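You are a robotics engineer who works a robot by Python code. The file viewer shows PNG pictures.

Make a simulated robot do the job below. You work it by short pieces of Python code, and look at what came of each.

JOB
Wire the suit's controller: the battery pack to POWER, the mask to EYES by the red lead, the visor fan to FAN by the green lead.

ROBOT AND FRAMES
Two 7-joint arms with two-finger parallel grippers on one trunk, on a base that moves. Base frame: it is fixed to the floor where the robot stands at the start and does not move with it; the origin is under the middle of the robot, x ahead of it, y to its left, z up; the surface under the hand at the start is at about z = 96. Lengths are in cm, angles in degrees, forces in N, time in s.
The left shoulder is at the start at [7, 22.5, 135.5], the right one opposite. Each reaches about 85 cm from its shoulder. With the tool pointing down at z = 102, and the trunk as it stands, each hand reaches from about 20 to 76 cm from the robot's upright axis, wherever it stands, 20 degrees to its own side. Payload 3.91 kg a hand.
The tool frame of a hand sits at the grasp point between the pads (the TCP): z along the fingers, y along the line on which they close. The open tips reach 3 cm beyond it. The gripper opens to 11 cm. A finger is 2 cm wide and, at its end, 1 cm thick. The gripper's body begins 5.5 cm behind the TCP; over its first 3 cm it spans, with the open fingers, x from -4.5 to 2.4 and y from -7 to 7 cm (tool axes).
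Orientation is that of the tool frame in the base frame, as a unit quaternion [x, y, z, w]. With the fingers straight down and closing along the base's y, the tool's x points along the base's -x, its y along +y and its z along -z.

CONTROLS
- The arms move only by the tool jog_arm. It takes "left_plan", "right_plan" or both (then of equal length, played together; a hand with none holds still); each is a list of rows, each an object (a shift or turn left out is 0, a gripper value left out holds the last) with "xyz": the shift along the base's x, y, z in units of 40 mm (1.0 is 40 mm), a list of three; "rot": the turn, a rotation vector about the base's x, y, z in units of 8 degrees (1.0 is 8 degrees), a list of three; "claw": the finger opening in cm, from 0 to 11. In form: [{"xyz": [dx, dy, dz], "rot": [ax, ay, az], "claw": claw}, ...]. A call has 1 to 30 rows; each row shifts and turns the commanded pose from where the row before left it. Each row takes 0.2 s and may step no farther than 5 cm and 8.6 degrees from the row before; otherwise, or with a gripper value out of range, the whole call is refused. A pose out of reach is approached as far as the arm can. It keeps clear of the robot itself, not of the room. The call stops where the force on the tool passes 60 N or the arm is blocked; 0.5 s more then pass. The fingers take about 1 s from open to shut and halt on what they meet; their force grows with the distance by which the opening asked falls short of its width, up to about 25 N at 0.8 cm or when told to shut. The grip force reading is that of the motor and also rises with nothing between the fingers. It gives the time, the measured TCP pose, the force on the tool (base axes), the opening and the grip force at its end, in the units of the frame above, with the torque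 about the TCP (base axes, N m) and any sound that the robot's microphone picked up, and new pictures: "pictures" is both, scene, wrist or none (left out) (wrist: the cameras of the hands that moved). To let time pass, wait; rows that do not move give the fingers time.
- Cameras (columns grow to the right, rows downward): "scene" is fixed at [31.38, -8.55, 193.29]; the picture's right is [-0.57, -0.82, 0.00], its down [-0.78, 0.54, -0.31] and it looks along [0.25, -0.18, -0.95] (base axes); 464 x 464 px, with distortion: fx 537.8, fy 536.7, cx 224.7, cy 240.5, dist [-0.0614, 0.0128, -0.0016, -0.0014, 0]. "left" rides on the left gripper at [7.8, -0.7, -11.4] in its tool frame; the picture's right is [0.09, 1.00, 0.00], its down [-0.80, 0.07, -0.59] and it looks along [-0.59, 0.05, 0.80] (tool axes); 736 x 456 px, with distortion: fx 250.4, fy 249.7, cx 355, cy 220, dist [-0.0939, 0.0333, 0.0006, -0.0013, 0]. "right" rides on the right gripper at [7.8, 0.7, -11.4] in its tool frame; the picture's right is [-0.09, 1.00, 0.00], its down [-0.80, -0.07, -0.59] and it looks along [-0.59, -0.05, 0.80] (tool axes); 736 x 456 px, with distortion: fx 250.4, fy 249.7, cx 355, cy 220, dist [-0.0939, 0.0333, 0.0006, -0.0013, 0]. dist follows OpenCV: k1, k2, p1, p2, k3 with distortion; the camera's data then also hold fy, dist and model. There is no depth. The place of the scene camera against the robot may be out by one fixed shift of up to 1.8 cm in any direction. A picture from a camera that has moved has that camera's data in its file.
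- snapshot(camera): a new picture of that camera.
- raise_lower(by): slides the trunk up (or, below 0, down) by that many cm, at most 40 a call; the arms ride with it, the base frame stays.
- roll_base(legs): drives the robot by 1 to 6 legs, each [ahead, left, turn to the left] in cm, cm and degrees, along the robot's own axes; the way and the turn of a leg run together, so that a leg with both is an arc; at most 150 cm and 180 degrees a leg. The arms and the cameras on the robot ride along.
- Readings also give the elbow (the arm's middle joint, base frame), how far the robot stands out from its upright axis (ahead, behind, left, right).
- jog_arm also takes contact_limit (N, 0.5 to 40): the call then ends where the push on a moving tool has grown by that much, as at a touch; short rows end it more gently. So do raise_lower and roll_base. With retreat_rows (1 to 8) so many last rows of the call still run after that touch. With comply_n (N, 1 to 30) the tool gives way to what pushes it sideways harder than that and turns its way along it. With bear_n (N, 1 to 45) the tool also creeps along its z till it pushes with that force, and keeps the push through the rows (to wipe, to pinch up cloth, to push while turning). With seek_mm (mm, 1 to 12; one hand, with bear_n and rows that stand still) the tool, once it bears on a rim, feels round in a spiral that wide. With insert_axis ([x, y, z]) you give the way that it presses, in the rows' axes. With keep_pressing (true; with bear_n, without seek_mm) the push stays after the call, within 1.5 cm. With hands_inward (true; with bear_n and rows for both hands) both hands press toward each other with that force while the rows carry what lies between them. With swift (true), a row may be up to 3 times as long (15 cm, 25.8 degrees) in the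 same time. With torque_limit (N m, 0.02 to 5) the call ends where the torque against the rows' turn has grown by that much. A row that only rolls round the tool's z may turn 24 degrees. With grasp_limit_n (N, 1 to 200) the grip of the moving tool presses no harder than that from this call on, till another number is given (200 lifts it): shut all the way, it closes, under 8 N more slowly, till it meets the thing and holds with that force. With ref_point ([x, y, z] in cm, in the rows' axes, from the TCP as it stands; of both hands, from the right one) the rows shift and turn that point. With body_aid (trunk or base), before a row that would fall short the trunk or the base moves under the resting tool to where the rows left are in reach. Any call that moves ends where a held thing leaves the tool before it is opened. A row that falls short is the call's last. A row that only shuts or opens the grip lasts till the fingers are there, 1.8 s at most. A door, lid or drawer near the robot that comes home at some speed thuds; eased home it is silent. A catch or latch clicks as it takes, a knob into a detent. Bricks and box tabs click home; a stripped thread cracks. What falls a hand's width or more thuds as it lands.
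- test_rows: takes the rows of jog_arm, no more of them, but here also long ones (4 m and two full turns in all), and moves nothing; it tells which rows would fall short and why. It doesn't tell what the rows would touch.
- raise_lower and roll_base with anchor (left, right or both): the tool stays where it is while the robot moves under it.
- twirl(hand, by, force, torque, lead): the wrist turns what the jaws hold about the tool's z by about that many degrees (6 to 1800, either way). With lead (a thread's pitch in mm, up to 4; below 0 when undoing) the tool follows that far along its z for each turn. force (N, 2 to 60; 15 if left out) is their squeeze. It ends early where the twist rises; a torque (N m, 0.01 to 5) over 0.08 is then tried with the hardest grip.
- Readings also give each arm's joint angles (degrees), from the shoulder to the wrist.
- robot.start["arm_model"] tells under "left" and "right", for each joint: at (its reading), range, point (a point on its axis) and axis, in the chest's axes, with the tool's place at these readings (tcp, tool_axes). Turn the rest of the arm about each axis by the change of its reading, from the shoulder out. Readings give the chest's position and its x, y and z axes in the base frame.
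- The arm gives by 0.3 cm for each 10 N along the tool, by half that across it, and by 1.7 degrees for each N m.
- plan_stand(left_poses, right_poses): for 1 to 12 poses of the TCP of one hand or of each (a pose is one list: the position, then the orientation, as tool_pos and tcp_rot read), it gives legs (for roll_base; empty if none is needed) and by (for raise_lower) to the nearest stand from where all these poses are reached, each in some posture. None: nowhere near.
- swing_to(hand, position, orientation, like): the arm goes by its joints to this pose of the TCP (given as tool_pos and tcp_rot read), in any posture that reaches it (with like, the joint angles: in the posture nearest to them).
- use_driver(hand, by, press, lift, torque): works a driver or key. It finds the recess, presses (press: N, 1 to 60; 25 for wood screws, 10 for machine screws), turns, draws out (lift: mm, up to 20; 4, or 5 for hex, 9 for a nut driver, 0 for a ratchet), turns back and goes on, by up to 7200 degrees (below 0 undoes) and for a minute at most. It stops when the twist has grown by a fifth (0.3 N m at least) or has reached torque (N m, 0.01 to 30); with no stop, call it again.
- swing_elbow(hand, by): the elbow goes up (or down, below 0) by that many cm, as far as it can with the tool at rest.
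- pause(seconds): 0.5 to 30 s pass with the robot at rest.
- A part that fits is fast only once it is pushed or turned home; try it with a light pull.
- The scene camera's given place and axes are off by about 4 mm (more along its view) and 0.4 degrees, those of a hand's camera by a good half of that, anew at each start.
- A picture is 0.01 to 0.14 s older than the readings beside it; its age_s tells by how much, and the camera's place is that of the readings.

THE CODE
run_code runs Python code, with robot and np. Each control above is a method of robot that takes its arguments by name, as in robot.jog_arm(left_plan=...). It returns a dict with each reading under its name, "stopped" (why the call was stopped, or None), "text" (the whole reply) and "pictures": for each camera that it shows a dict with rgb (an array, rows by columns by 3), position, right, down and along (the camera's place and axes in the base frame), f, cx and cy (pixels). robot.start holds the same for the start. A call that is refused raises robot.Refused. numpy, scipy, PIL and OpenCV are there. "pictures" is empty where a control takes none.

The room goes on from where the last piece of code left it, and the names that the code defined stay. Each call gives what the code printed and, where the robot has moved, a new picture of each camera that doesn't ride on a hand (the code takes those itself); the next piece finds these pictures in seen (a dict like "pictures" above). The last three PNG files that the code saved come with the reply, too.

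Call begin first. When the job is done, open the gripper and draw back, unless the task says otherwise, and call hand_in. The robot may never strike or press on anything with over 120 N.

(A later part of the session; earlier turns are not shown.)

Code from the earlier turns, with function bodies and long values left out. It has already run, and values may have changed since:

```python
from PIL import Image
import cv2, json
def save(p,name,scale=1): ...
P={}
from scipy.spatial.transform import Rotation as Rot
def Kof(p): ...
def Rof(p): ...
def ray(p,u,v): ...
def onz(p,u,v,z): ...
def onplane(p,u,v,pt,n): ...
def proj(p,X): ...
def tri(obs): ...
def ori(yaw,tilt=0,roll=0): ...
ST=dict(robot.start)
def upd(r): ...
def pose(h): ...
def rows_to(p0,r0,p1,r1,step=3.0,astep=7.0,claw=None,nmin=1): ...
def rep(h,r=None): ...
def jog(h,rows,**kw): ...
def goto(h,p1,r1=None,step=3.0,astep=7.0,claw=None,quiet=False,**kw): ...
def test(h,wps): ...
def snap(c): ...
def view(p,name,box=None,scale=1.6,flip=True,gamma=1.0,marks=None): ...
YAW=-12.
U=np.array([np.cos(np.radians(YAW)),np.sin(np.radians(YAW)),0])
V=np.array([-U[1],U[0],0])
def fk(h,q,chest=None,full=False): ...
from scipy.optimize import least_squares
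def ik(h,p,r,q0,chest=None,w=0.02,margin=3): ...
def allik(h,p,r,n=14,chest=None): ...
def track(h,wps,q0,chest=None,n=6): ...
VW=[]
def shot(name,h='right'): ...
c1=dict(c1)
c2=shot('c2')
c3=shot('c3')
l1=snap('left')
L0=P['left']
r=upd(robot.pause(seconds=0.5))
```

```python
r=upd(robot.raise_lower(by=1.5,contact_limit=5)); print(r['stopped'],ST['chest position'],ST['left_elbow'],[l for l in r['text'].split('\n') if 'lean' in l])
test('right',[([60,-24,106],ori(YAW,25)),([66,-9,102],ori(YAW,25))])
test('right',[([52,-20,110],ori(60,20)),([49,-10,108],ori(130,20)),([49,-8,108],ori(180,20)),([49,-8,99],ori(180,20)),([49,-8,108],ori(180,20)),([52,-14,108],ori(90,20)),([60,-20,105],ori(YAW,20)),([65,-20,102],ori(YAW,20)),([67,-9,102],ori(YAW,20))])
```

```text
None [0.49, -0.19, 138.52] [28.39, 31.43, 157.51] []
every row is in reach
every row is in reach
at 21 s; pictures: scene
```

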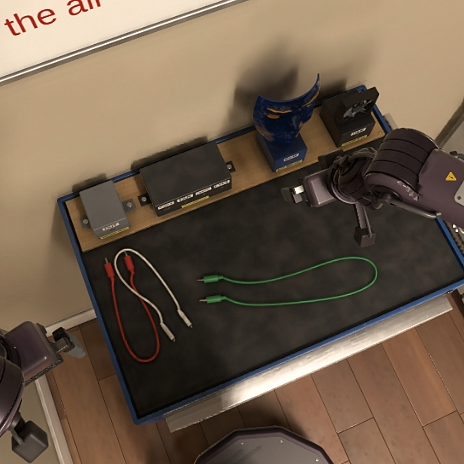

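```python
class Halt(Exception): pass
def chk(r):
    ex=[l for l in r['text'].split('\n') if ':' not in l or 'sound' in l or 'short' in l or 'lean' in l]
    if ex: print('  NOTE',ex)
    if abs(ST['chest position'][2]-138.5)>0.6: print('  chest',ST['chest position'],ST['left_elbow'])
def jog(h,rows,**kw):
    r=upd(robot.jog_arm(**{h+'_plan':rows},**kw)); chk(r); return r
def go(p1,r1=None,h='right',allow=False,**kw):
    r=goto(h,p1,r1,**kw)
    if r['stopped'] and not allow: raise Halt(r['stopped'])
    return r
go([57,-28,108],ori(YAW,25))
go([61,-26,105.5],ori(YAW,25)); print(ST['right_joint angles'],ST['right_elbow'])
c4=shot('c4'); view(c4,'a.png',gamma=0.7)
go([63,-12,105.5],ori(YAW,25)); print(ST['right_joint angles'],ST['right_elbow'])
c5=shot('c5'); view(c5,'b.png',gamma=0.7)
go([54,-12,108],ori(YAW,10)); print(ST['right_joint angles'],ST['right_elbow'])
c6=shot('c6'); view(c6,'c.png',gamma=0.7)
```

```text
right pos [ 57.13 -28.04 107.92] yaw/roll/tilt [-12.06   0.21  25.06] F [0.1, 0.3, 0.5] T [-0.01, -0.01, 0.0] w 11.03 g 0.1 stop None
right pos [ 61.02 -25.89 105.6 ] yaw/roll/tilt [-12.14  -0.16  24.76] F [-0.5, 1.1, 0.9] T [-0.02, -0.03, -0.04] w 11.03 g 0.0 stop None
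[98.7, 42.2, -119.3, 88.7, -53.6, -14.4, 147.4] [30.27, -41.57, 141.47]
right pos [ 62.92 -12.25 105.56] yaw/roll/tilt [-11.72   0.16  25.29] F [0.3, -0.4, -0.3] T [-0.05, -0.02, -0.01] w 11.03 g 0.1 stop None
[96.3, 20.4, -116.3, 78.4, -58.8, -13.5, 160.2] [35.68, -31.24, 140.66]
right pos [ 54.27 -11.87 108.06] yaw/roll/tilt [-12.    -0.22   9.94] F [0.6, -0.5, 0.2] T [0.01, -0.01, -0.03] w 11.03 g 0.0 stop None
[98.2, 26.7, -108.5, 90.2, -72.7, -2.6, 165.3] [34.45, -34.47, 141.32]
at 28 s; pictures: scene, a.png, b.png, c.png
```

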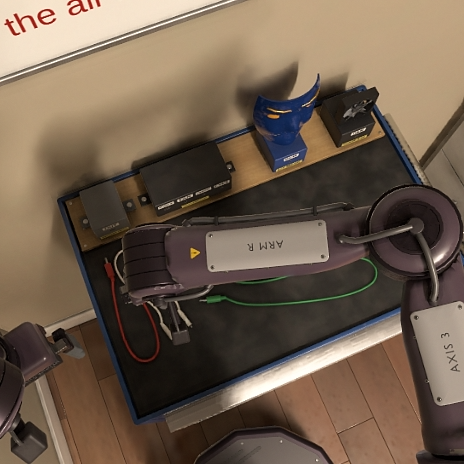

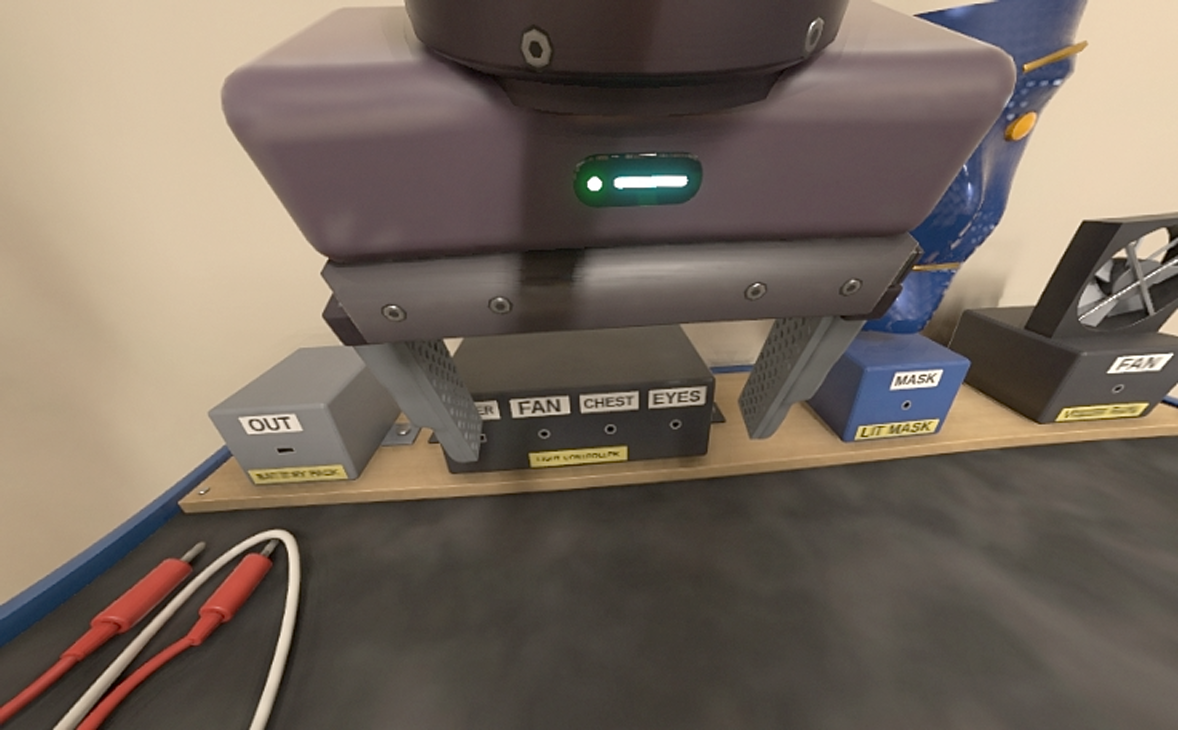

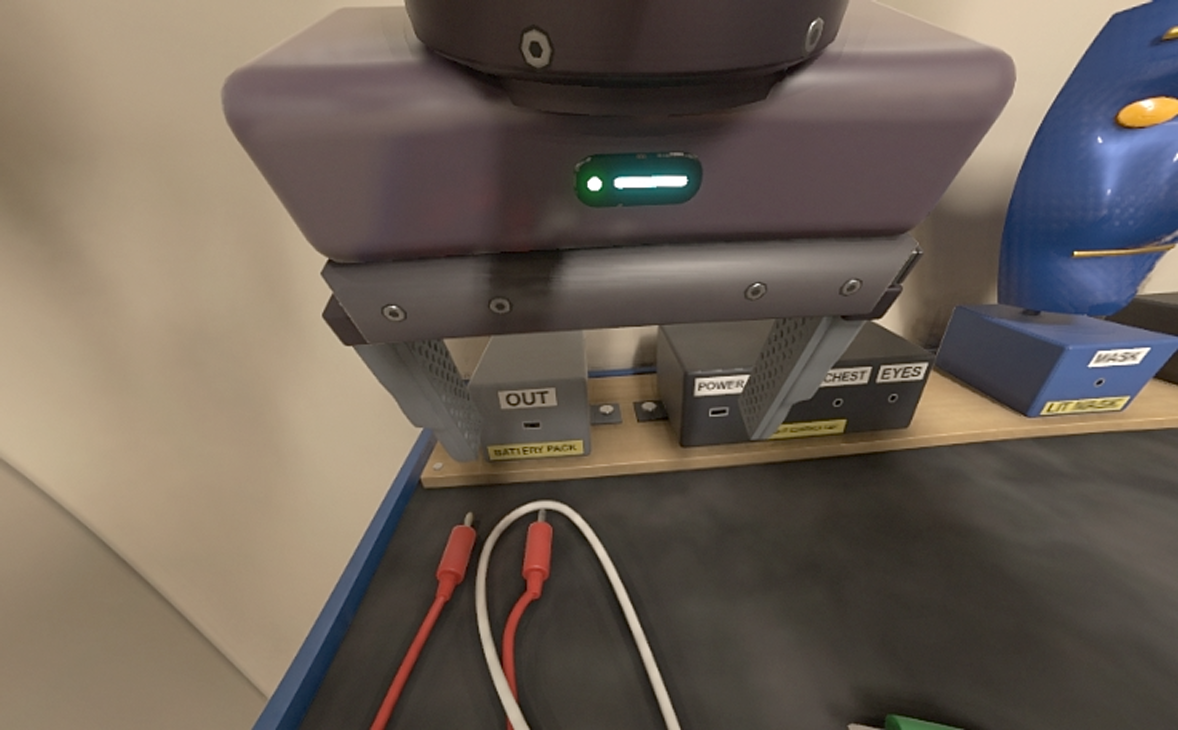

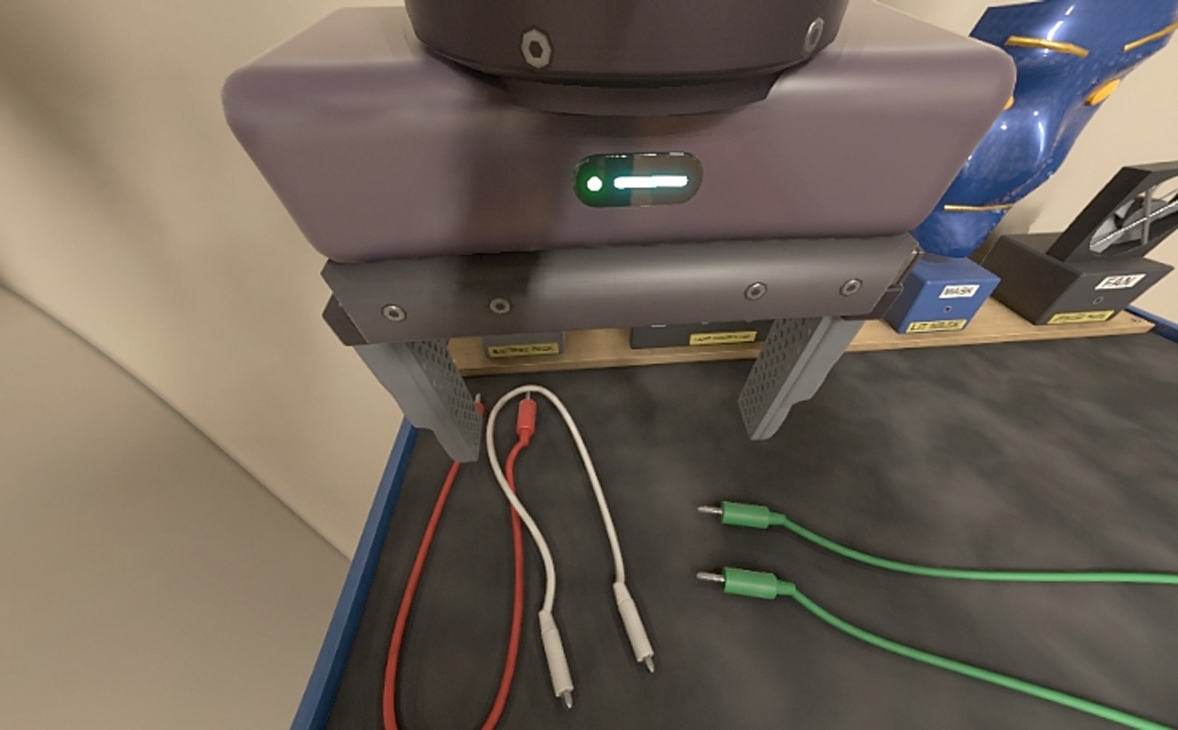

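```python
view(c6,'a.png',(300,0,420,110),8,gamma=0.8)
go([51,-12,104.5],ori(YAW,0))
c7=shot('c7'); view(c7,'b.png',(250,20,490,200),5,gamma=0.8)
go([49,-12,105],ori(70,5))
c8=shot('c8'); view(c8,'c.png',(230,20,490,220),4.5,gamma=0.8); print(ST['right_joint angles'],ST['right_elbow'])
```

```text
right pos [ 50.78 -12.03 104.32] yaw/roll/tilt [-11.93   0.01   0.11] F [-0.6, 0.4, 0.3] T [0.0, 0.02, 0.0] w 11.03 g 0.0 stop None
right pos [ 49.04 -11.88 105.27] yaw/roll/tilt [69.87  0.09  4.68] F [-0.4, 0.8, -0.1] T [0.0, 0.01, 0.0] w 11.03 g 0.0 stop None
[102.3, 30.1, -119.5, 98.2, -60.8, 7.3, 87.6] [33.54, -36.24, 143.24]
at 33 s; pictures: scene, a.png, b.png, c.png
```

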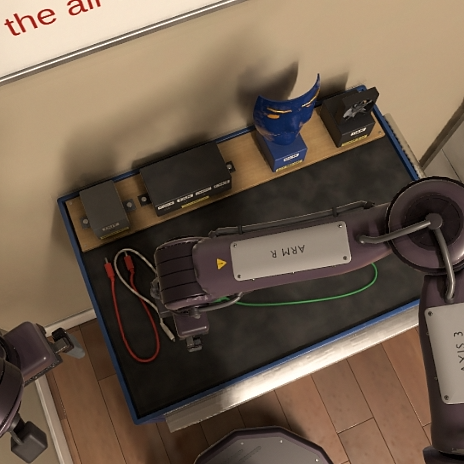

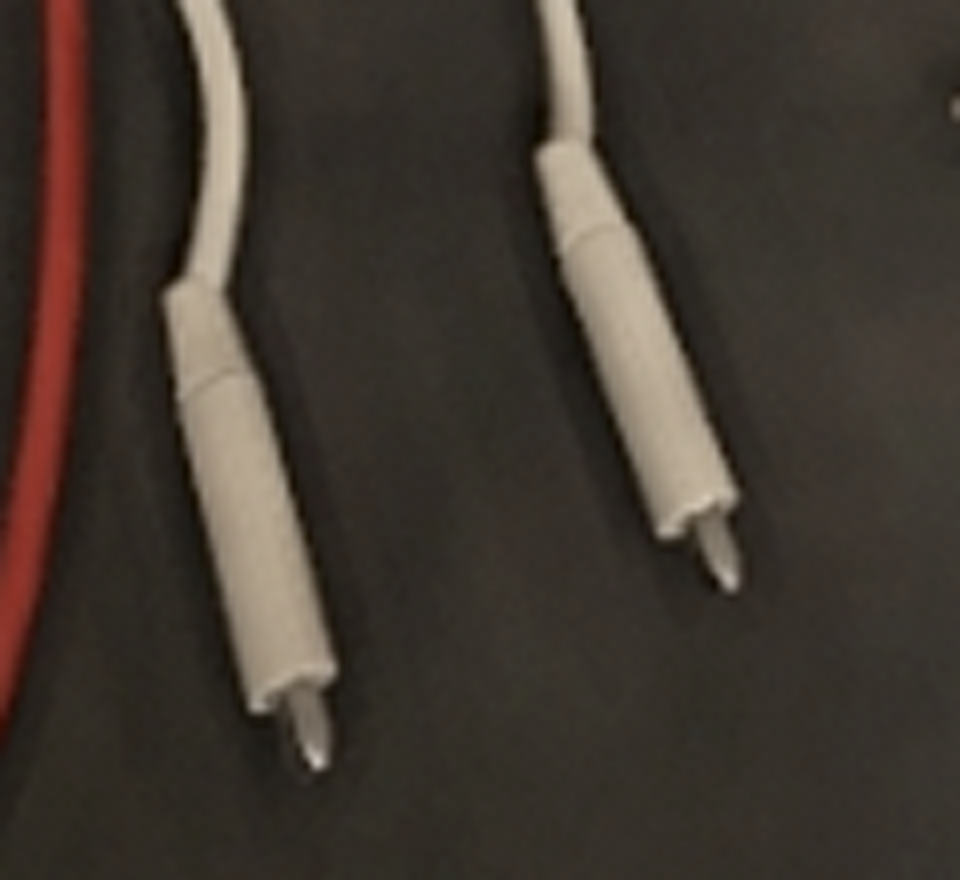

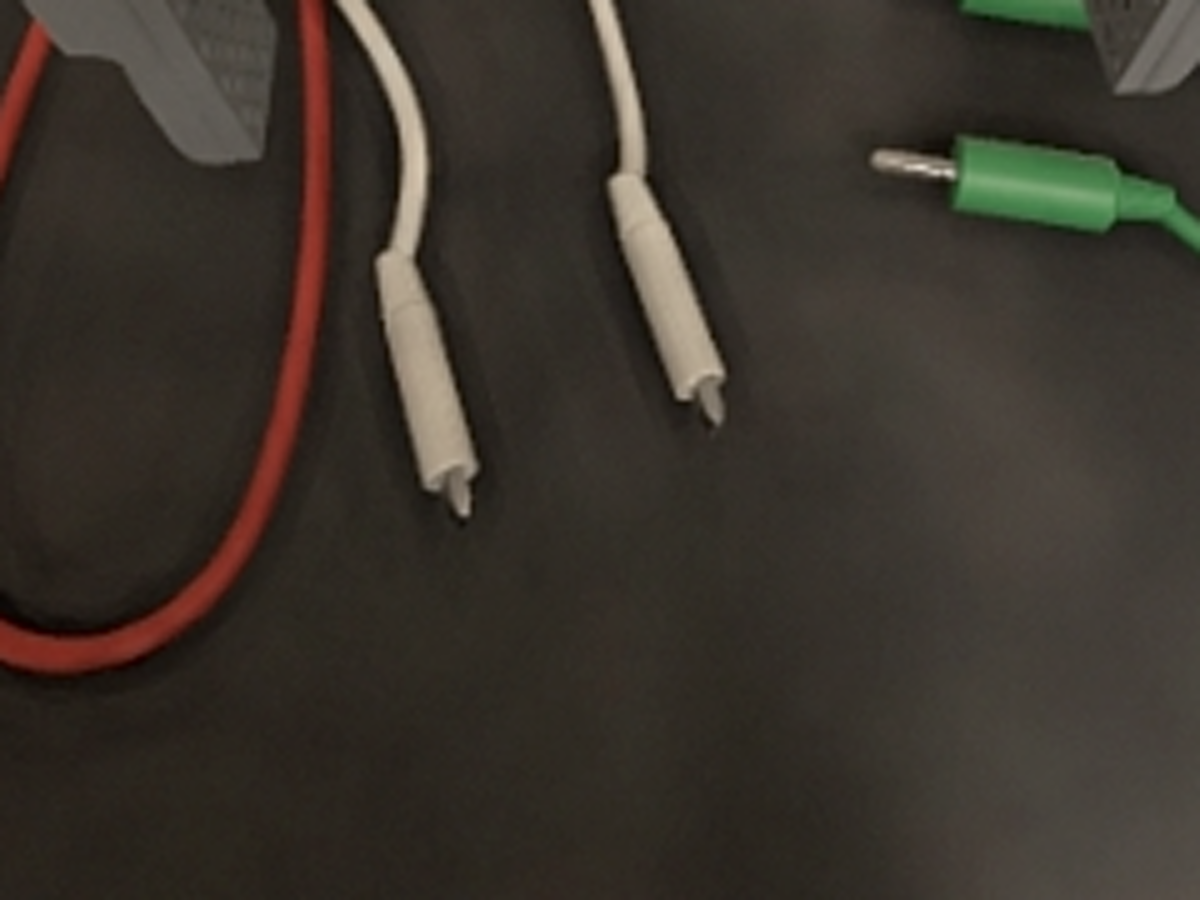

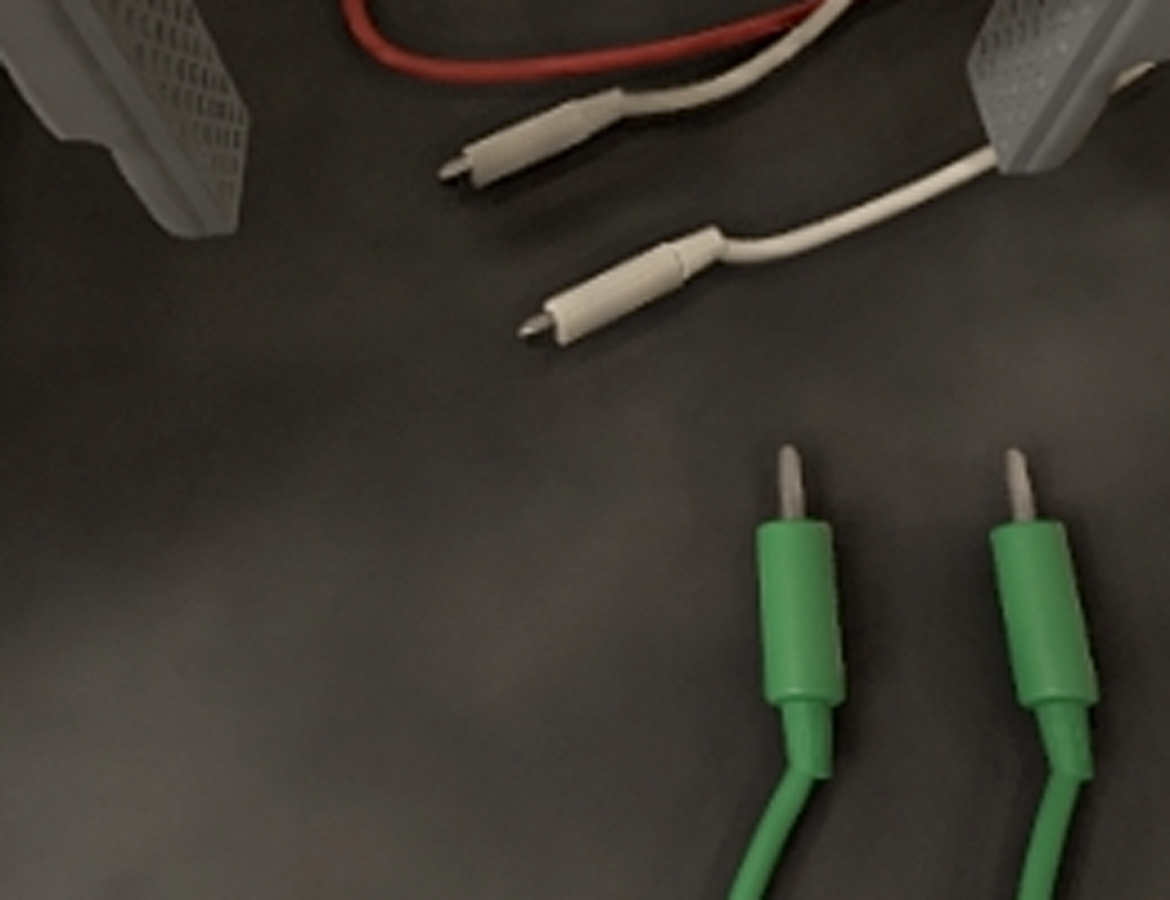

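```python
def unflip(X,Y,box=(0,0,736,456),scale=1.6):
    x0,y0,x1,y1=box
    W=round((x1-x0)*scale);H=round((y1-y0)*scale)
    return np.array([x0+(W-1-X+.5)/scale-.5, y0+(H-1-Y+.5)/scale-.5])
def refine(p,uv,rad=2.2,wide=1.0):
    g=p['rgb'].astype(float).mean(2); u,v=uv
    s=8; x0=int(round(u))-10;y0=int(round(v))-8
    G=cv2.resize(g[y0:y0+17,x0:x0+21],None,fx=s,fy=s,interpolation=cv2.INTER_CUBIC)
    xs=x0+(np.arange(G.shape[1])+.5)/s-.5; ys=y0+(np.arange(G.shape[0])+.5)/s-.5
    XX,YY=np.meshgrid(xs,ys)
    for it in range(6):
        m=((XX-u)/wide)**2+(YY-v)**2<rad**2
        lo=G[m].min(); hi=np.percentile(G[m],80)
        w=np.clip((lo+hi)/2-G,0,None)*m
        u=(w*XX).sum()/w.sum(); v=(w*YY).sum()/w.sum()
    return np.array([u,v])
raw={'c1':dict(OUT=(351,441),POWER=(508,431),FANc=(564,427),CHEST=(618,424),EYES=(671,420),MASK=(864,405),FAN=(1036,391)),
'c2':dict(POWER=(36,445),FANc=(105,440),CHEST=(163,436),EYES=(216,432),FAN=(617,407)),
'c3':dict(OUT=(51,449),POWER=(232,435),FANc=(286,431),CHEST=(339,427),EYES=(392,424),MASK=(605,409)),
'c4':dict(OUT=(285,450),FANc=(544,434),CHEST=(610,429),EYES=(675,424),MASK=(906,405),FAN=(1119,388)),
'c5':dict(OUT=(532,425),POWER=(718,412),CHEST=(838,402),EYES=(892,398),MASK=(1099,382)),
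'c6':dict(MASK=(952,308),FAN=(1098,300))}
VD={p['name']:p for p in VW}
OBS=[];tiles=[]
for vn,d in raw.items():
    for k,xy in d.items():
        uv0=unflip(*xy); flat=k in('OUT','POWER')
        uv=refine(VD[vn],uv0,2.2,3 if flat else 1); OBS.append((vn,k,uv))
        x0=int(round(uv[0]))-10;y0=int(round(uv[1]))-7
        t=cv2.resize((255*(VD[vn]['rgb'][y0:y0+15,x0:x0+21]/255.)**.6).astype(np.uint8),None,fx=8,fy=8,interpolation=cv2.INTER_CUBIC)
        cv2.drawMarker(t,(int((uv[0]-x0+.5)*8),int((uv[1]-y0+.5)*8)),(255,0,0),cv2.MARKER_CROSS,6,1)
        t=np.ascontiguousarray(t[::-1,::-1]); cv2.putText(t,vn+k,(2,12),0,0.4,(0,255,0),1); tiles.append(t)
while len(tiles)%7: tiles.append(tiles[0]*0)
Image.fromarray(np.vstack([np.hstack(tiles[i:i+7]) for i in range(0,len(tiles),7)])).save('a.png')
SK={}
for k in ['OUT','POWER','FANc','CHEST','EYES','MASK','FAN']:
    X,res=tri([(VD[vn],*uv) for vn,kk,uv in OBS if kk==k]); SK[k]=X; print(k,X,'u,v',X@U,X@V,[list(x) for x in np.array(res).tolist()])
```

```text
OUT [70.7  -9.6  99.49] u,v 71.1501823788575 5.305480678403595 [[-1.3, -0.1], [1.1, -0.8], [0.4, -0.9], [0.8, 1.8]]
POWER [ 68.6  -20.28  99.35] u,v 71.3169780460517 -5.575724407075726 [[0.9, -0.1], [0.4, -1.1], [-0.8, -0.6], [-0.4, 2.1]]
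FANc [ 67.89 -23.92  99.37] u,v 71.38501831550445 -9.286101539448335 [[-0.4, 0.6], [0.6, -0.6], [-0.5, -0.0], [0.7, 0.1]]
CHEST [ 67.08 -27.55  99.32] u,v 71.3454694792392 -13.001464207266052 [[-0.7, 0.2], [0.5, -1.0], [-0.3, -0.5], [0.5, -0.7], [0.5, 2.1]]
EYES [ 66.32 -31.18  99.31] u,v 71.35219694385327 -16.711377086061 [[-0.6, -0.1], [0.4, -1.0], [-0.3, -0.3], [0.6, -0.4], [0.5, 2.0]]
MASK [ 63.28 -45.3   99.21] u,v 71.31569467271382 -31.157964546935332 [[-0.9, -0.6], [-0.1, -1.1], [0.9, -1.3], [-0.3, 1.7], [0.2, 1.0]]
FAN [ 60.27 -59.47  99.21] u,v 71.3221231946222 -45.63772150495657 [[-1.2, -0.3], [0.1, -0.9], [1.6, -0.7], [-0.4, 1.5]]
at 33 s; pictures: a.png
```

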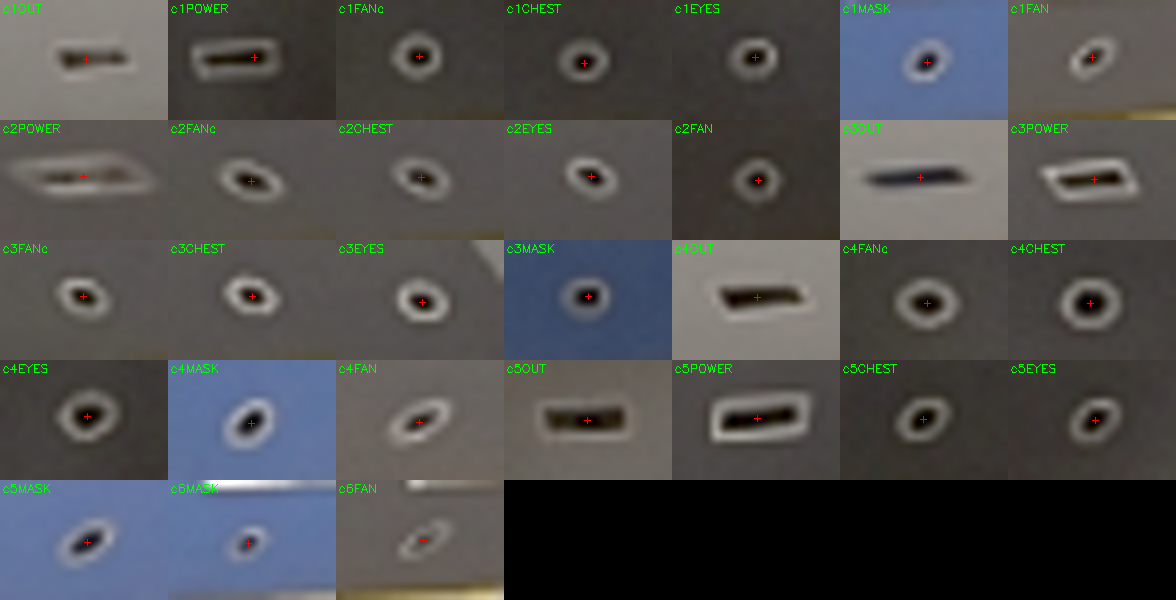

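```python
for i,(vn,k,uv) in enumerate(OBS):
    if (vn,k)==('c1','POWER'): OBS[i]=(vn,k,uv+[2.2,0])
    if (vn,k)==('c1','OUT'): OBS[i]=(vn,k,uv+[-0.8,0])
b6=((300,0,420,110),8);b7=((250,20,490,200),5);b8=((230,20,490,220),4.5);bf=((0,0,736,456),1.6)
more=[('c6','wA',(318,768),b6),('c6','wB',(733,590),b6),('c6','g2',(697,576),bf),('c6','g1',(698,509),bf),
('c7','wA',(463,517),b7),('c7','wB',(716,427),b7),('c7','g2',(872,158),b7),
('c8','wA',(440,176),b8),('c8','wB',(520,335),b8),('c8','g2',(789,447),b8),('c8','g1',(1015,450),b8),
('c6','wAr',(192,288),b6),('c6','wBr',(563,146),b6),('c7','wAr',(394,256),b7),('c7','wBr',(626,180),b7),('c8','wAr',(622,102),b8),('c8','wBr',(720,241),b8),
('c4','r1',(203,543),bf),('c5','r1',(470,513),bf),('c6','r1',(479,394),bf)]
for vn,k,xy,b in more: OBS.append((vn,k,unflip(*xy,*b)))
VD={p['name']:p for p in VW}
def corr(p,he,dv=None):
    q=dict(p); R=Rof(p); u_,s_,vt=np.linalg.svd(R); R=u_@vt
    pos=np.array(p['position'])+R.T@he[:3]; R=Rot.from_rotvec(np.radians(he[3:6])).as_matrix()@R
    if dv is not None:
        pos=pos+dv[:3]; R=R@Rot.from_rotvec(np.radians(dv[3:])).as_matrix().T
    q['position']=pos;q['right'],q['down'],q['along']=R; return q
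def BA():
    vs=sorted({o[0] for o in OBS}); ks=sorted({o[1] for o in OBS})
    X0=[tri([(VD[vn],*uv) for vn,kk,uv in OBS if kk==k])[0] for k in ks]
    def f(x):
        he=x[:6]; dv=x[6:6+6*len(vs)].reshape(-1,6); X=x[6+6*len(vs):].reshape(-1,3)
        cams={v:corr(VD[v],he,dv[i]) for i,v in enumerate(vs)}
        r=[(proj(cams[vn],X[ks.index(k)])[0]-uv)/(0.3 if k in SK else 0.6) for vn,k,uv in OBS]
        return np.r_[np.concatenate(r),he[:3]/0.2,he[3:]/0.25,(dv[:,:3]/0.07).ravel(),(dv[:,3:]/0.12).ravel()]
    s=least_squares(f,np.r_[np.zeros(6+6*len(vs)),np.ravel(X0)])
    x=s.x; print('he',x[:6],'cost',s.cost,len(OBS)*2)
    for i,v in enumerate(vs): print(v,x[6+6*i:12+6*i])
    X=x[6+6*len(vs):].reshape(-1,3)
    for k,xx in zip(ks,X): print(k,xx,'u %.2f v %.2f'%(xx@U,xx@V))
    return x[:6],dict(zip(ks,X))
HE,PT=BA()
for k in('wA','wB'):
    d=PT[k]-PT[k+'r']; print(k,np.linalg.norm(d),np.degrees(np.arctan2(d[1],d[0])))
```

```text
he [ 0.06 -0.03 -0.16  0.07 -0.05  0.24] cost 8.428339323560753 102
c1 [-0.02 -0.03 -0.03  0.01  0.04 -0.09]
c2 [-0.02  0.03  0.01  0.03  0.    0.06]
c3 [-0.01 -0.02 -0.    0.01  0.01  0.03]
c4 [ 0.03  0.01 -0.09  0.06  0.06  0.05]
c5 [ 0.01  0.01  0.07 -0.08 -0.06  0.03]
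c6 [-0.02  0.04  0.04 -0.07 -0.02  0.  ]
c7 [ 0.03 -0.03  0.03 -0.03 -0.04  0.  ]
c8 [-0.   -0.   -0.02 -0.01  0.01 -0.02]
CHEST [ 66.89 -27.43  99.4 ] u 71.13 v -12.93
EYES [ 66.14 -31.06  99.4 ] u 71.16 v -16.63
FAN [ 60.24 -59.34  99.37] u 71.26 v -45.52
FANc [ 67.62 -23.83  99.43] u 71.10 v -9.25
MASK [ 63.24 -45.22  99.36] u 71.26 v -31.09
OUT [70.52 -9.53 99.5 ] u 70.96 v 5.34
POWER [ 68.42 -20.1   99.41] u 71.11 v -5.44
g1 [ 53.99 -16.99  97.15] u 56.35 v -5.39
g2 [ 50.59 -15.3   97.24] u 52.66 v -4.45
r1 [67.8  -5.51 96.45] u 67.46 v 8.70
wA [47.14 -7.93 97.39] u 47.76 v 2.04
wAr [51.21 -7.63 97.09] u 51.67 v 3.19
wB [ 47.32 -11.63  97.4 ] u 48.71 v -1.54
wBr [ 51.4  -11.42  97.24] u 52.65 v -0.48
wA 4.086684569242413 -175.66832900957786
wB 4.0875587317083655 -176.94091114283563
at 33 s; pictures: none, as the robot has not moved
```

```python
go([43,-13,103],ori(90,0),claw=0.0)
jog('right',[{'claw':0.0}])
f0=shot('f0'); view(f0,'a.png',(255,100,455,270),5,gamma=0.8)
go([43,-13,100.6],ori(90,0))
r=jog('right',[{'xyz':[0,0,-0.025]}]*25,contact_limit=2.5); print(r['text'])
f1=shot('f1'); view(f1,'b.png',(255,100,455,270),5,gamma=0.8)
```

```text
right pos [ 42.79 -13.1  103.  ] yaw/roll/tilt [90.24 -0.32 -0.  ] F [-0.3, 0.2, 0.4] T [-0.01, 0.02, -0.02] w 2.71 g 0.0 stop None
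  chest [0.65, -0.12, 139.14] [28.5, 31.5, 158.13]
right pos [ 43.11 -12.98 100.54] yaw/roll/tilt [90.   -0.08  0.08] F [0.0, 0.2, 0.3] T [0.01, 0.0, -0.02] w 0.0 g 19.3 stop None
time: 39.2
left_tool_pos: [47.66, 8.43, 131.28]
left_tcp_rot: [0.0, 1.0, 0.0, -0.002]
left_force: [-0.4, -0.4, -0.5]
left_wrist_torque: [-0.03, 0.01, -0.01]
left_grip_width: 10.99
left_finger_force: 0.1
left_joint angles: [133.2, 20.7, -112.0, 93.9, -83.2, 39.3, 157.6]
left_elbow: [28.5, 31.15, 157.84]
right_tool_pos: [43.1, -13.04, 99.04]
right_tcp_rot: [0.707, -0.707, 0.0, -0.001]
right_force: [0.1, -0.4, 0.5]
right_wrist_torque: [-0.03, -0.02, -0.04]
right_grip_width: 0.0
right_finger_force: 19.4
right_joint angles: [96.4, 29.6, -124.0, 104.1, -58.6, -2.0, 72.3]
right_elbow: [33.99, -35.73, 140.63]
right joints allow a turn about the tool's z of: [110.0, -250.0]
trunk travel left (down, up): [-88.2, 5.8]
robot x, y, heading: [0.04, -0.08, -0.0]
stands out: [52.8, 26.5, 38.6, 43.5]
chest position: [0.65, -0.03, 138.6]
chest axes: [[1.0, 0.0, -0.0045], [0.0, 1.0, 0.0004], [0.0045, -0.0004, 1.0]]
stops so far: 1
stopped in row 17 (right hand): the force on the tool changed by as much as was asked; the commanded pose now lies on the row's line, as far along as the tool got
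at 39 s; pictures: scene, a.png, b.png
```

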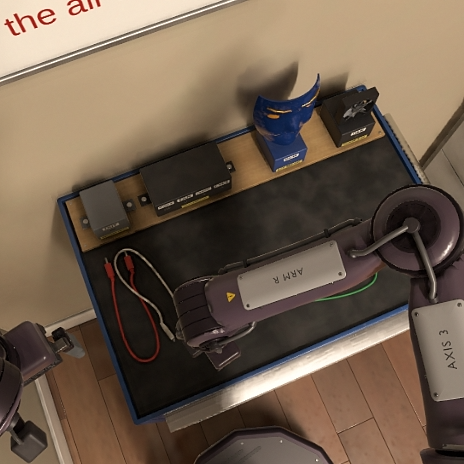

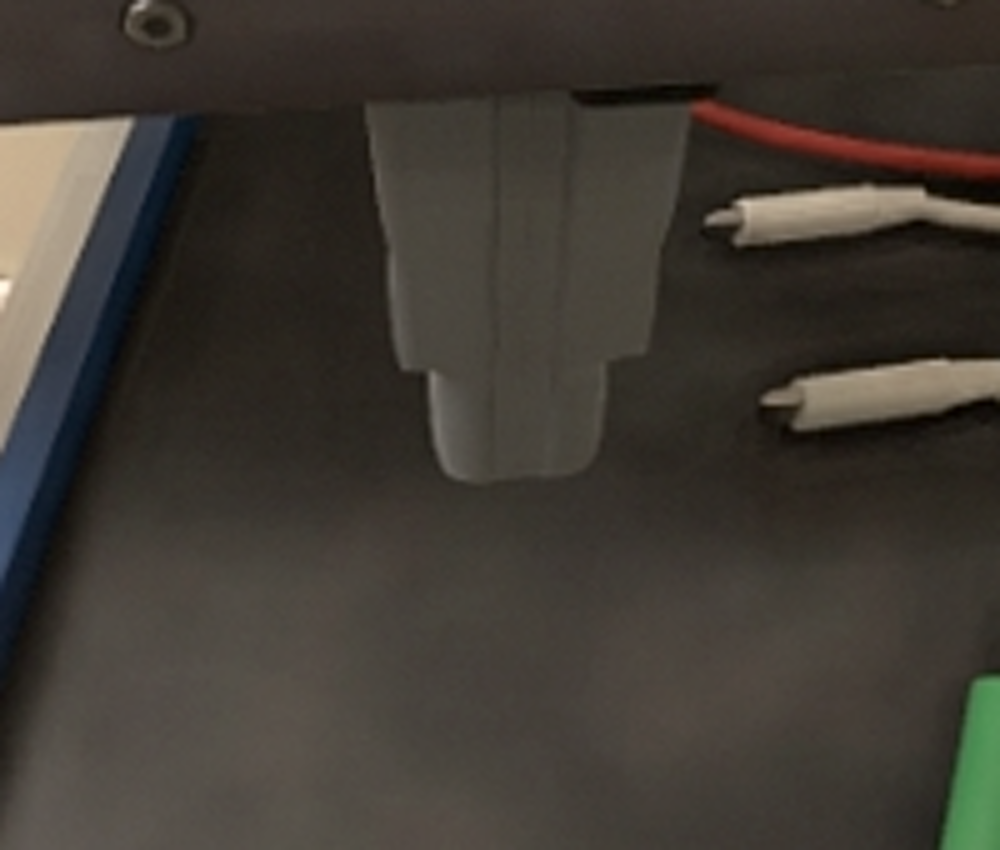

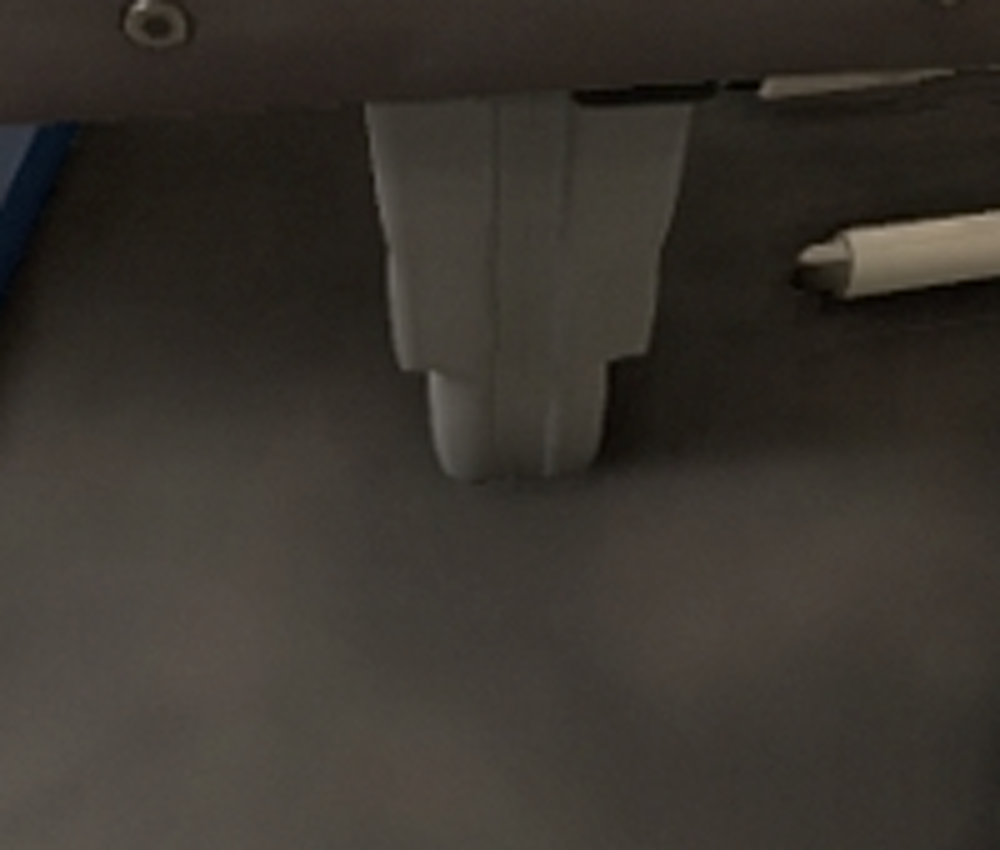

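```python
go([43,-13,103],ori(90,0))
bb=((255,100,455,270),5)
def intool(p,X):
    pp,rr=p['tcp']; return rr.inv().apply(np.array(X)-pp)
def fromtool(p,x):
    pp,rr=p['tcp']; return rr.apply(x)+pp
for p in (f0,f1):
    q=corr(p,HE); print('cam in tool',intool(p,p['position']),intool(p,q['position']))
    uv=unflip(520,479,*bb); pp,rr=p['tcp']
    print('tip edge on x=1',intool(p,onplane(q,*uv,fromtool(p,[1,0,0]),rr.apply([1,0,0]))),'on z=3',intool(p,onplane(q,*uv,fromtool(p,[0,0,3]),rr.apply([0,0,1]))))
C=lambda p:corr(p,HE)
print(tri([(C(f0),*unflip(762,401,*bb)),(C(f1),*unflip(798,259,*bb)),(C(c8),*unflip(520,335,*b8)),(C(c7),*unflip(716,427,*b7))]))
go([46.5,-12,104],ori(90,30))
f2=shot('f2'); view(f2,'a.png',(150,40,480,260),3.6,gamma=0.7)
```

```text
right pos [ 43.07 -12.95 102.97] yaw/roll/tilt [90.   -0.16 -0.  ] F [-0.6, 0.7, 0.7] T [-0.03, 0.0, -0.01] w 0.0 g 19.5 stop None
cam in tool [  7.68   0.81 -11.38] [  7.8    0.88 -11.49]
tip edge on x=1 [1.   0.01 2.53] on z=3 [ 0.77 -0.02  3.  ]
cam in tool [  7.81   0.73 -11.36] [  7.93   0.8  -11.47]
tip edge on x=1 [ 1.   -0.1   2.83] on z=3 [ 0.92 -0.11  3.  ]
(array([ 47.21, -11.52,  97.13]), [array([-2.3, -1. ]), array([-0.9,  1.1]), array([ 1.4, -0.9]), array([ 0.5, -1.8])])
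right pos [ 46.55 -11.98 104.03] yaw/roll/tilt [90.3   0.51 30.08] F [-0.7, 0.9, 1.1] T [0.0, -0.01, 0.0] w 0.0 g 19.2 stop None
at 42 s; pictures: scene, a.png
```

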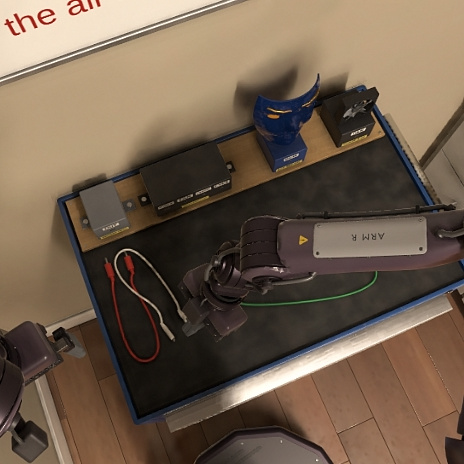

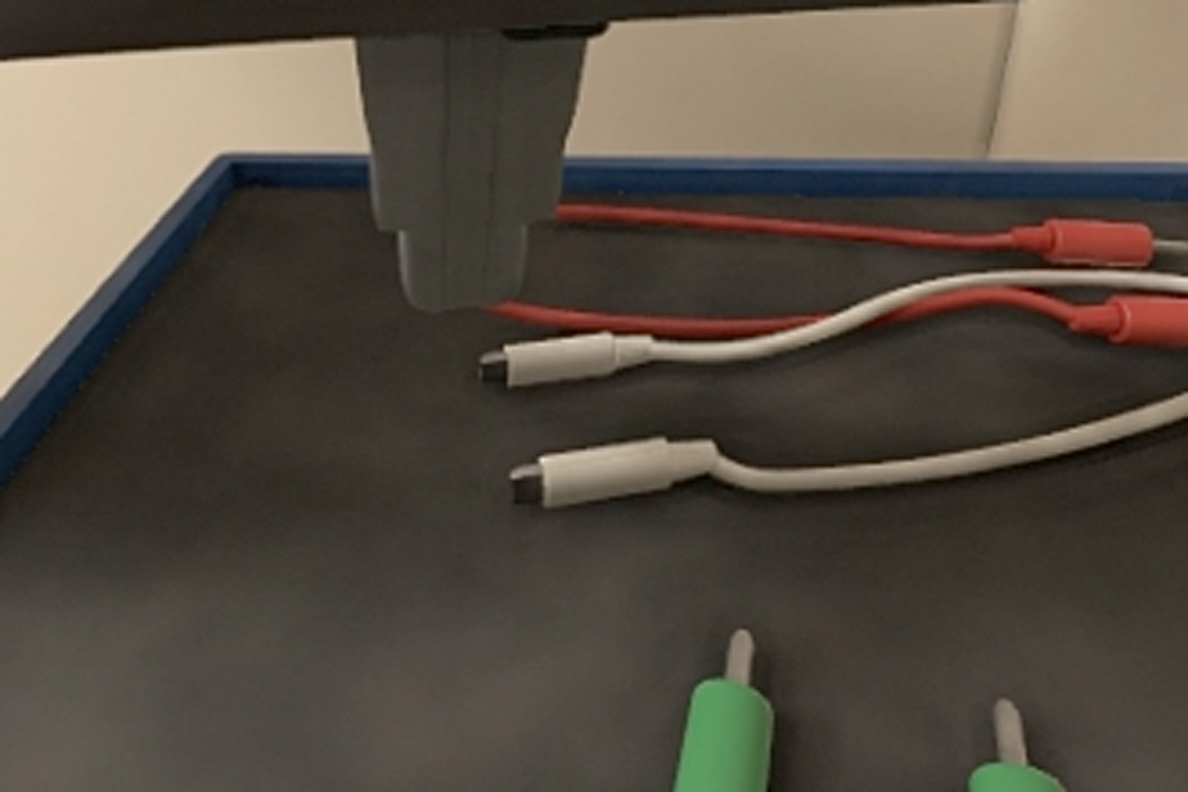

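```python
def snap(c):
    r=robot.snapshot(camera=c)
    if 'right_tool_pos' in r: upd(r)
    return r['pictures'][c]
bf2=((150,40,480,260),3.6)
OBS+=[('f0','wB',unflip(762,401,*bb)),('f1','wB',unflip(798,259,*bb)),('f2','wB',unflip(513,472,*bf2)),('f0','wA',unflip(705,221,*bb)),('f2','wA',unflip(481,359,*bf2)),
('f2','g2',unflip(742,631,*bf2)),('f2','g1',unflip(1004,700,*bf2)),('f2','wAr',unflip(652,345,*bf2)),('f2','wBr',unflip(716,452,*bf2))]
VD={p['name']:p for p in VW}
HE,PT=BA()
go([48,-10,105],ori(130,10),claw=2.4)
go([49,-7.8,103],ori(184,0)); print(ST['right_joint angles'],ST['right_elbow'])
w1=shot('w1'); view(w1,'a.png',(255,90,455,260),5,gamma=0.8,marks=proj(C(w1),[PT['wA'],PT['wAr'],PT['wB'],PT['wBr']]))
```

```text
he [ 0.12 -0.14 -0.35 -0.1  -0.05  0.19] cost 15.209664478150764 120
c1 [-0.01 -0.03 -0.02 -0.    0.02 -0.09]
c2 [-0.02  0.03  0.    0.03  0.01  0.06]
c3 [-0.02 -0.02 -0.    0.01  0.01  0.03]
c4 [ 0.03  0.01 -0.09  0.06  0.05  0.05]
c5 [ 0.01  0.01  0.08 -0.08 -0.07  0.03]
c6 [ 0.    0.04  0.03 -0.05 -0.02  0.01]
c7 [-0.   -0.02  0.   -0.02  0.01  0.  ]
c8 [-0.04  0.03 -0.05  0.02  0.06 -0.01]
f0 [ 0.08 -0.03  0.01 -0.02 -0.08 -0.06]
f1 [ 0.    0.03  0.02  0.03 -0.01  0.01]
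f2 [-0.04 -0.04  0.01 -0.04  0.01  0.05]
CHEST [ 66.66 -27.29  99.35] u 70.88 v -12.84
EYES [ 65.91 -30.92  99.34] u 70.90 v -16.54
FAN [ 59.99 -59.2   99.28] u 70.99 v -45.44
FANc [ 67.39 -23.69  99.38] u 70.84 v -9.16
MASK [ 63.   -45.09  99.28] u 71.00 v -31.00
OUT [70.29 -9.4  99.46] u 70.71 v 5.42
POWER [ 68.19 -19.96  99.37] u 70.85 v -5.35
g1 [ 54.   -17.05  96.6 ] u 56.37 v -5.45
g2 [ 50.53 -15.34  96.6 ] u 52.62 v -4.49
r1 [67.57 -5.37 96.43] u 67.21 v 8.80
wA [46.98 -7.72 96.79] u 47.56 v 2.21
wAr [51.17 -7.42 96.52] u 51.59 v 3.38
wB [ 47.18 -11.54  96.86] u 48.55 v -1.48
wBr [ 51.39 -11.32  96.67] u 52.62 v -0.39
right pos [ 47.88 -10.1  104.99] yaw/roll/tilt [129.99  -0.22  10.1 ] F [-1.2, 0.3, 0.9] T [0.03, -0.04, 0.03] w 2.39 g 0.1 stop None
right pos [ 49.05  -7.59 103.05] yaw/roll/tilt [-175.99   -0.34   -0.24] F [-0.1, -0.4, 1.0] T [-0.02, 0.0, -0.01] w 2.39 g 0.1 stop None
[103.1, 16.0, -126.2, 91.5, -56.7, 11.4, -19.0] [35.92, -29.09, 144.28]
at 46 s; pictures: scene, a.png
```

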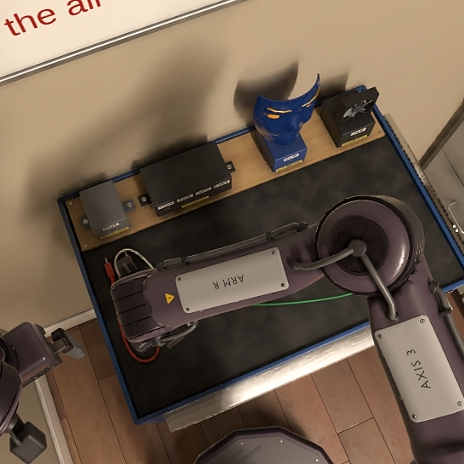

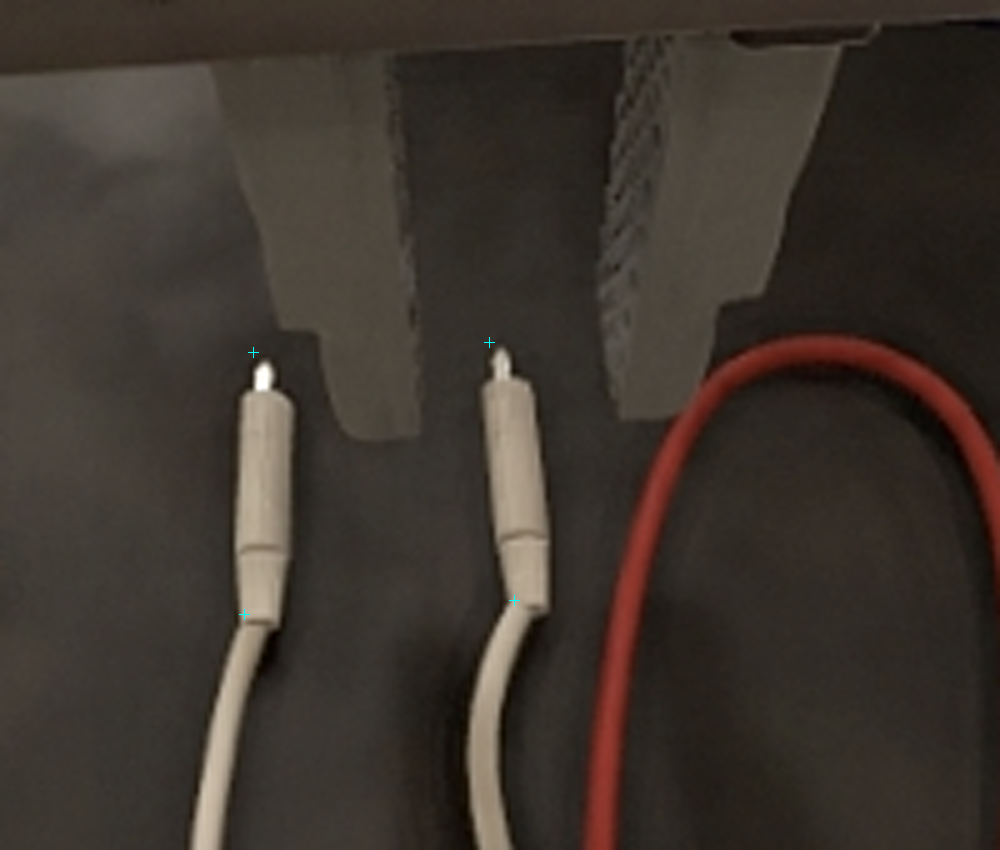

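```python
bw=((255,90,455,260),5)
print(intool(w1,w1['position']),[w1['tcp'][1].inv().apply(w1[k]) for k in('right','down','along')])
OBS+=[('w1','wA',unflip(502,348,*bw)),('w1','wAr',unflip(530,608,*bw)),('w1','wB',unflip(265,362,*bw)),('w1','wBr',unflip(261,623,*bw))]
VD={p['name']:p for p in VW}
HE,PT=BA()
for xy in [(419,437),(621,417)]:
    print(intool(w1,onplane(C(w1),*unflip(*xy,*bw),fromtool(w1,[0,0,3]),w1['tcp'][1].apply([0,0,1]))))
for nm,xy,z in [('Afront',(508,380),97.15),('Aback',(524,537),97.15),('Aleft',(491,460),96.9),('Aright',(540,460),96.9),('Bfront',(266,392),97.15),('Bback',(263,548),97.15),('red',(645,520),96.2),('red2',(680,430),96.2)]:
    X=onz(C(w1),*unflip(*xy,*bw),z); print(nm,X,intool(w1,X))
```

```text
[  7.73   0.66 -11.33] [array([-0.09,  1.  ,  0.  ]), array([-0.8 , -0.07, -0.59]), array([-0.59, -0.05,  0.8 ])]
he [ 0.19 -0.14 -0.43 -0.09 -0.04  0.15] cost 16.920890033215397 128
c1 [-0.01 -0.03 -0.01 -0.    0.02 -0.09]
c2 [-0.02  0.03 -0.01  0.03  0.02  0.06]
c3 [-0.02 -0.02 -0.01  0.01  0.02  0.03]
c4 [ 0.03  0.01 -0.09  0.06  0.05  0.05]
c5 [ 0.02  0.01  0.09 -0.08 -0.08  0.04]
c6 [-0.    0.06  0.04 -0.04 -0.02  0.01]
c7 [-0.02 -0.01 -0.01 -0.    0.03  0.01]
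c8 [-0.01  0.03 -0.04  0.03  0.03 -0.02]
f0 [ 0.08 -0.03  0.01 -0.02 -0.08 -0.06]
f1 [-0.    0.02  0.01  0.02 -0.    0.01]
f2 [-0.01 -0.06 -0.01 -0.06  0.    0.02]
w1 [-0.04 -0.03  0.02 -0.03  0.04 -0.01]
CHEST [ 66.63 -27.21  99.39] u 70.83 v -12.77
EYES [ 65.88 -30.84  99.38] u 70.85 v -16.47
FAN [ 59.95 -59.13  99.31] u 70.93 v -45.37
FANc [ 67.36 -23.61  99.42] u 70.80 v -9.08
MASK [ 62.96 -45.01  99.32] u 70.94 v -30.93
OUT [70.27 -9.31 99.51] u 70.67 v 5.50
POWER [ 68.16 -19.88  99.41] u 70.81 v -5.27
g1 [ 54.07 -17.03  96.44] u 56.43 v -5.42
g2 [ 50.56 -15.29  96.44] u 52.63 v -4.45
r1 [67.56 -5.27 96.47] u 67.18 v 8.89
wA [46.97 -7.61 96.67] u 47.52 v 2.32
wAr [51.2  -7.29 96.38] u 51.60 v 3.52
wB [ 47.17 -11.46  96.71] u 48.53 v -1.40
wBr [ 51.43 -11.23  96.51] u 52.64 v -0.29
[1.06 1.24 3.  ]
[ 1.   -1.36  3.  ]
Afront [47.87 -7.51 97.15] [-1.2  -0.13  5.9 ]
Aback [50.45 -7.33 97.15] [ 1.39 -0.13  5.91]
Aleft [49.12 -7.79 96.9 ] [0.03 0.24 6.15]
Aright [49.13 -7.04 96.9 ] [ 0.09 -0.51  6.15]
Bfront [ 48.05 -11.29  97.15] [-1.28  3.66  5.87]
Bback [ 50.59 -11.12  97.15] [1.26 3.66 5.88]
red [49.84 -5.41 96.2 ] [ 0.92 -2.07  6.87]
red2 [48.32 -4.72 96.2 ] [-0.56 -2.87  6.86]
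at 46 s; pictures: none, as the robot has not moved
```

```python
def rel(d,h='right',n=None,step=0.3,claw=None,**kw):
    d=np.array(d,float); n=n or max(1,int(np.ceil(np.linalg.norm(d)/step)))
    rows=[{'xyz':[float(x) for x in d/n/4]} for i in range(n)]
    if claw is not None:
        for w in rows: w['claw']=claw
    return rows
go([49.15,-7.67,101],ori(184,0),claw=1.8)
go([49.15,-7.67,99.5],ori(184,0),step=0.4,contact_limit=4)
w2=shot('w2'); view(w2,'a.png',(285,130,425,260),6,gamma=0.7)
```

```text
right pos [ 49.17  -8.04 100.8 ] yaw/roll/tilt [-175.99    0.11    0.23] F [-0.2, -0.1, -0.5] T [0.02, 0.01, 0.01] w 1.8 g 0.0 stop None
right pos [49.01 -7.44 99.67] yaw/roll/tilt [-175.87    0.01   -0.34] F [0.1, -0.3, 0.4] T [0.01, -0.01, -0.02] w 1.8 g 0.0 stop None
at 48 s; pictures: scene, a.png
```

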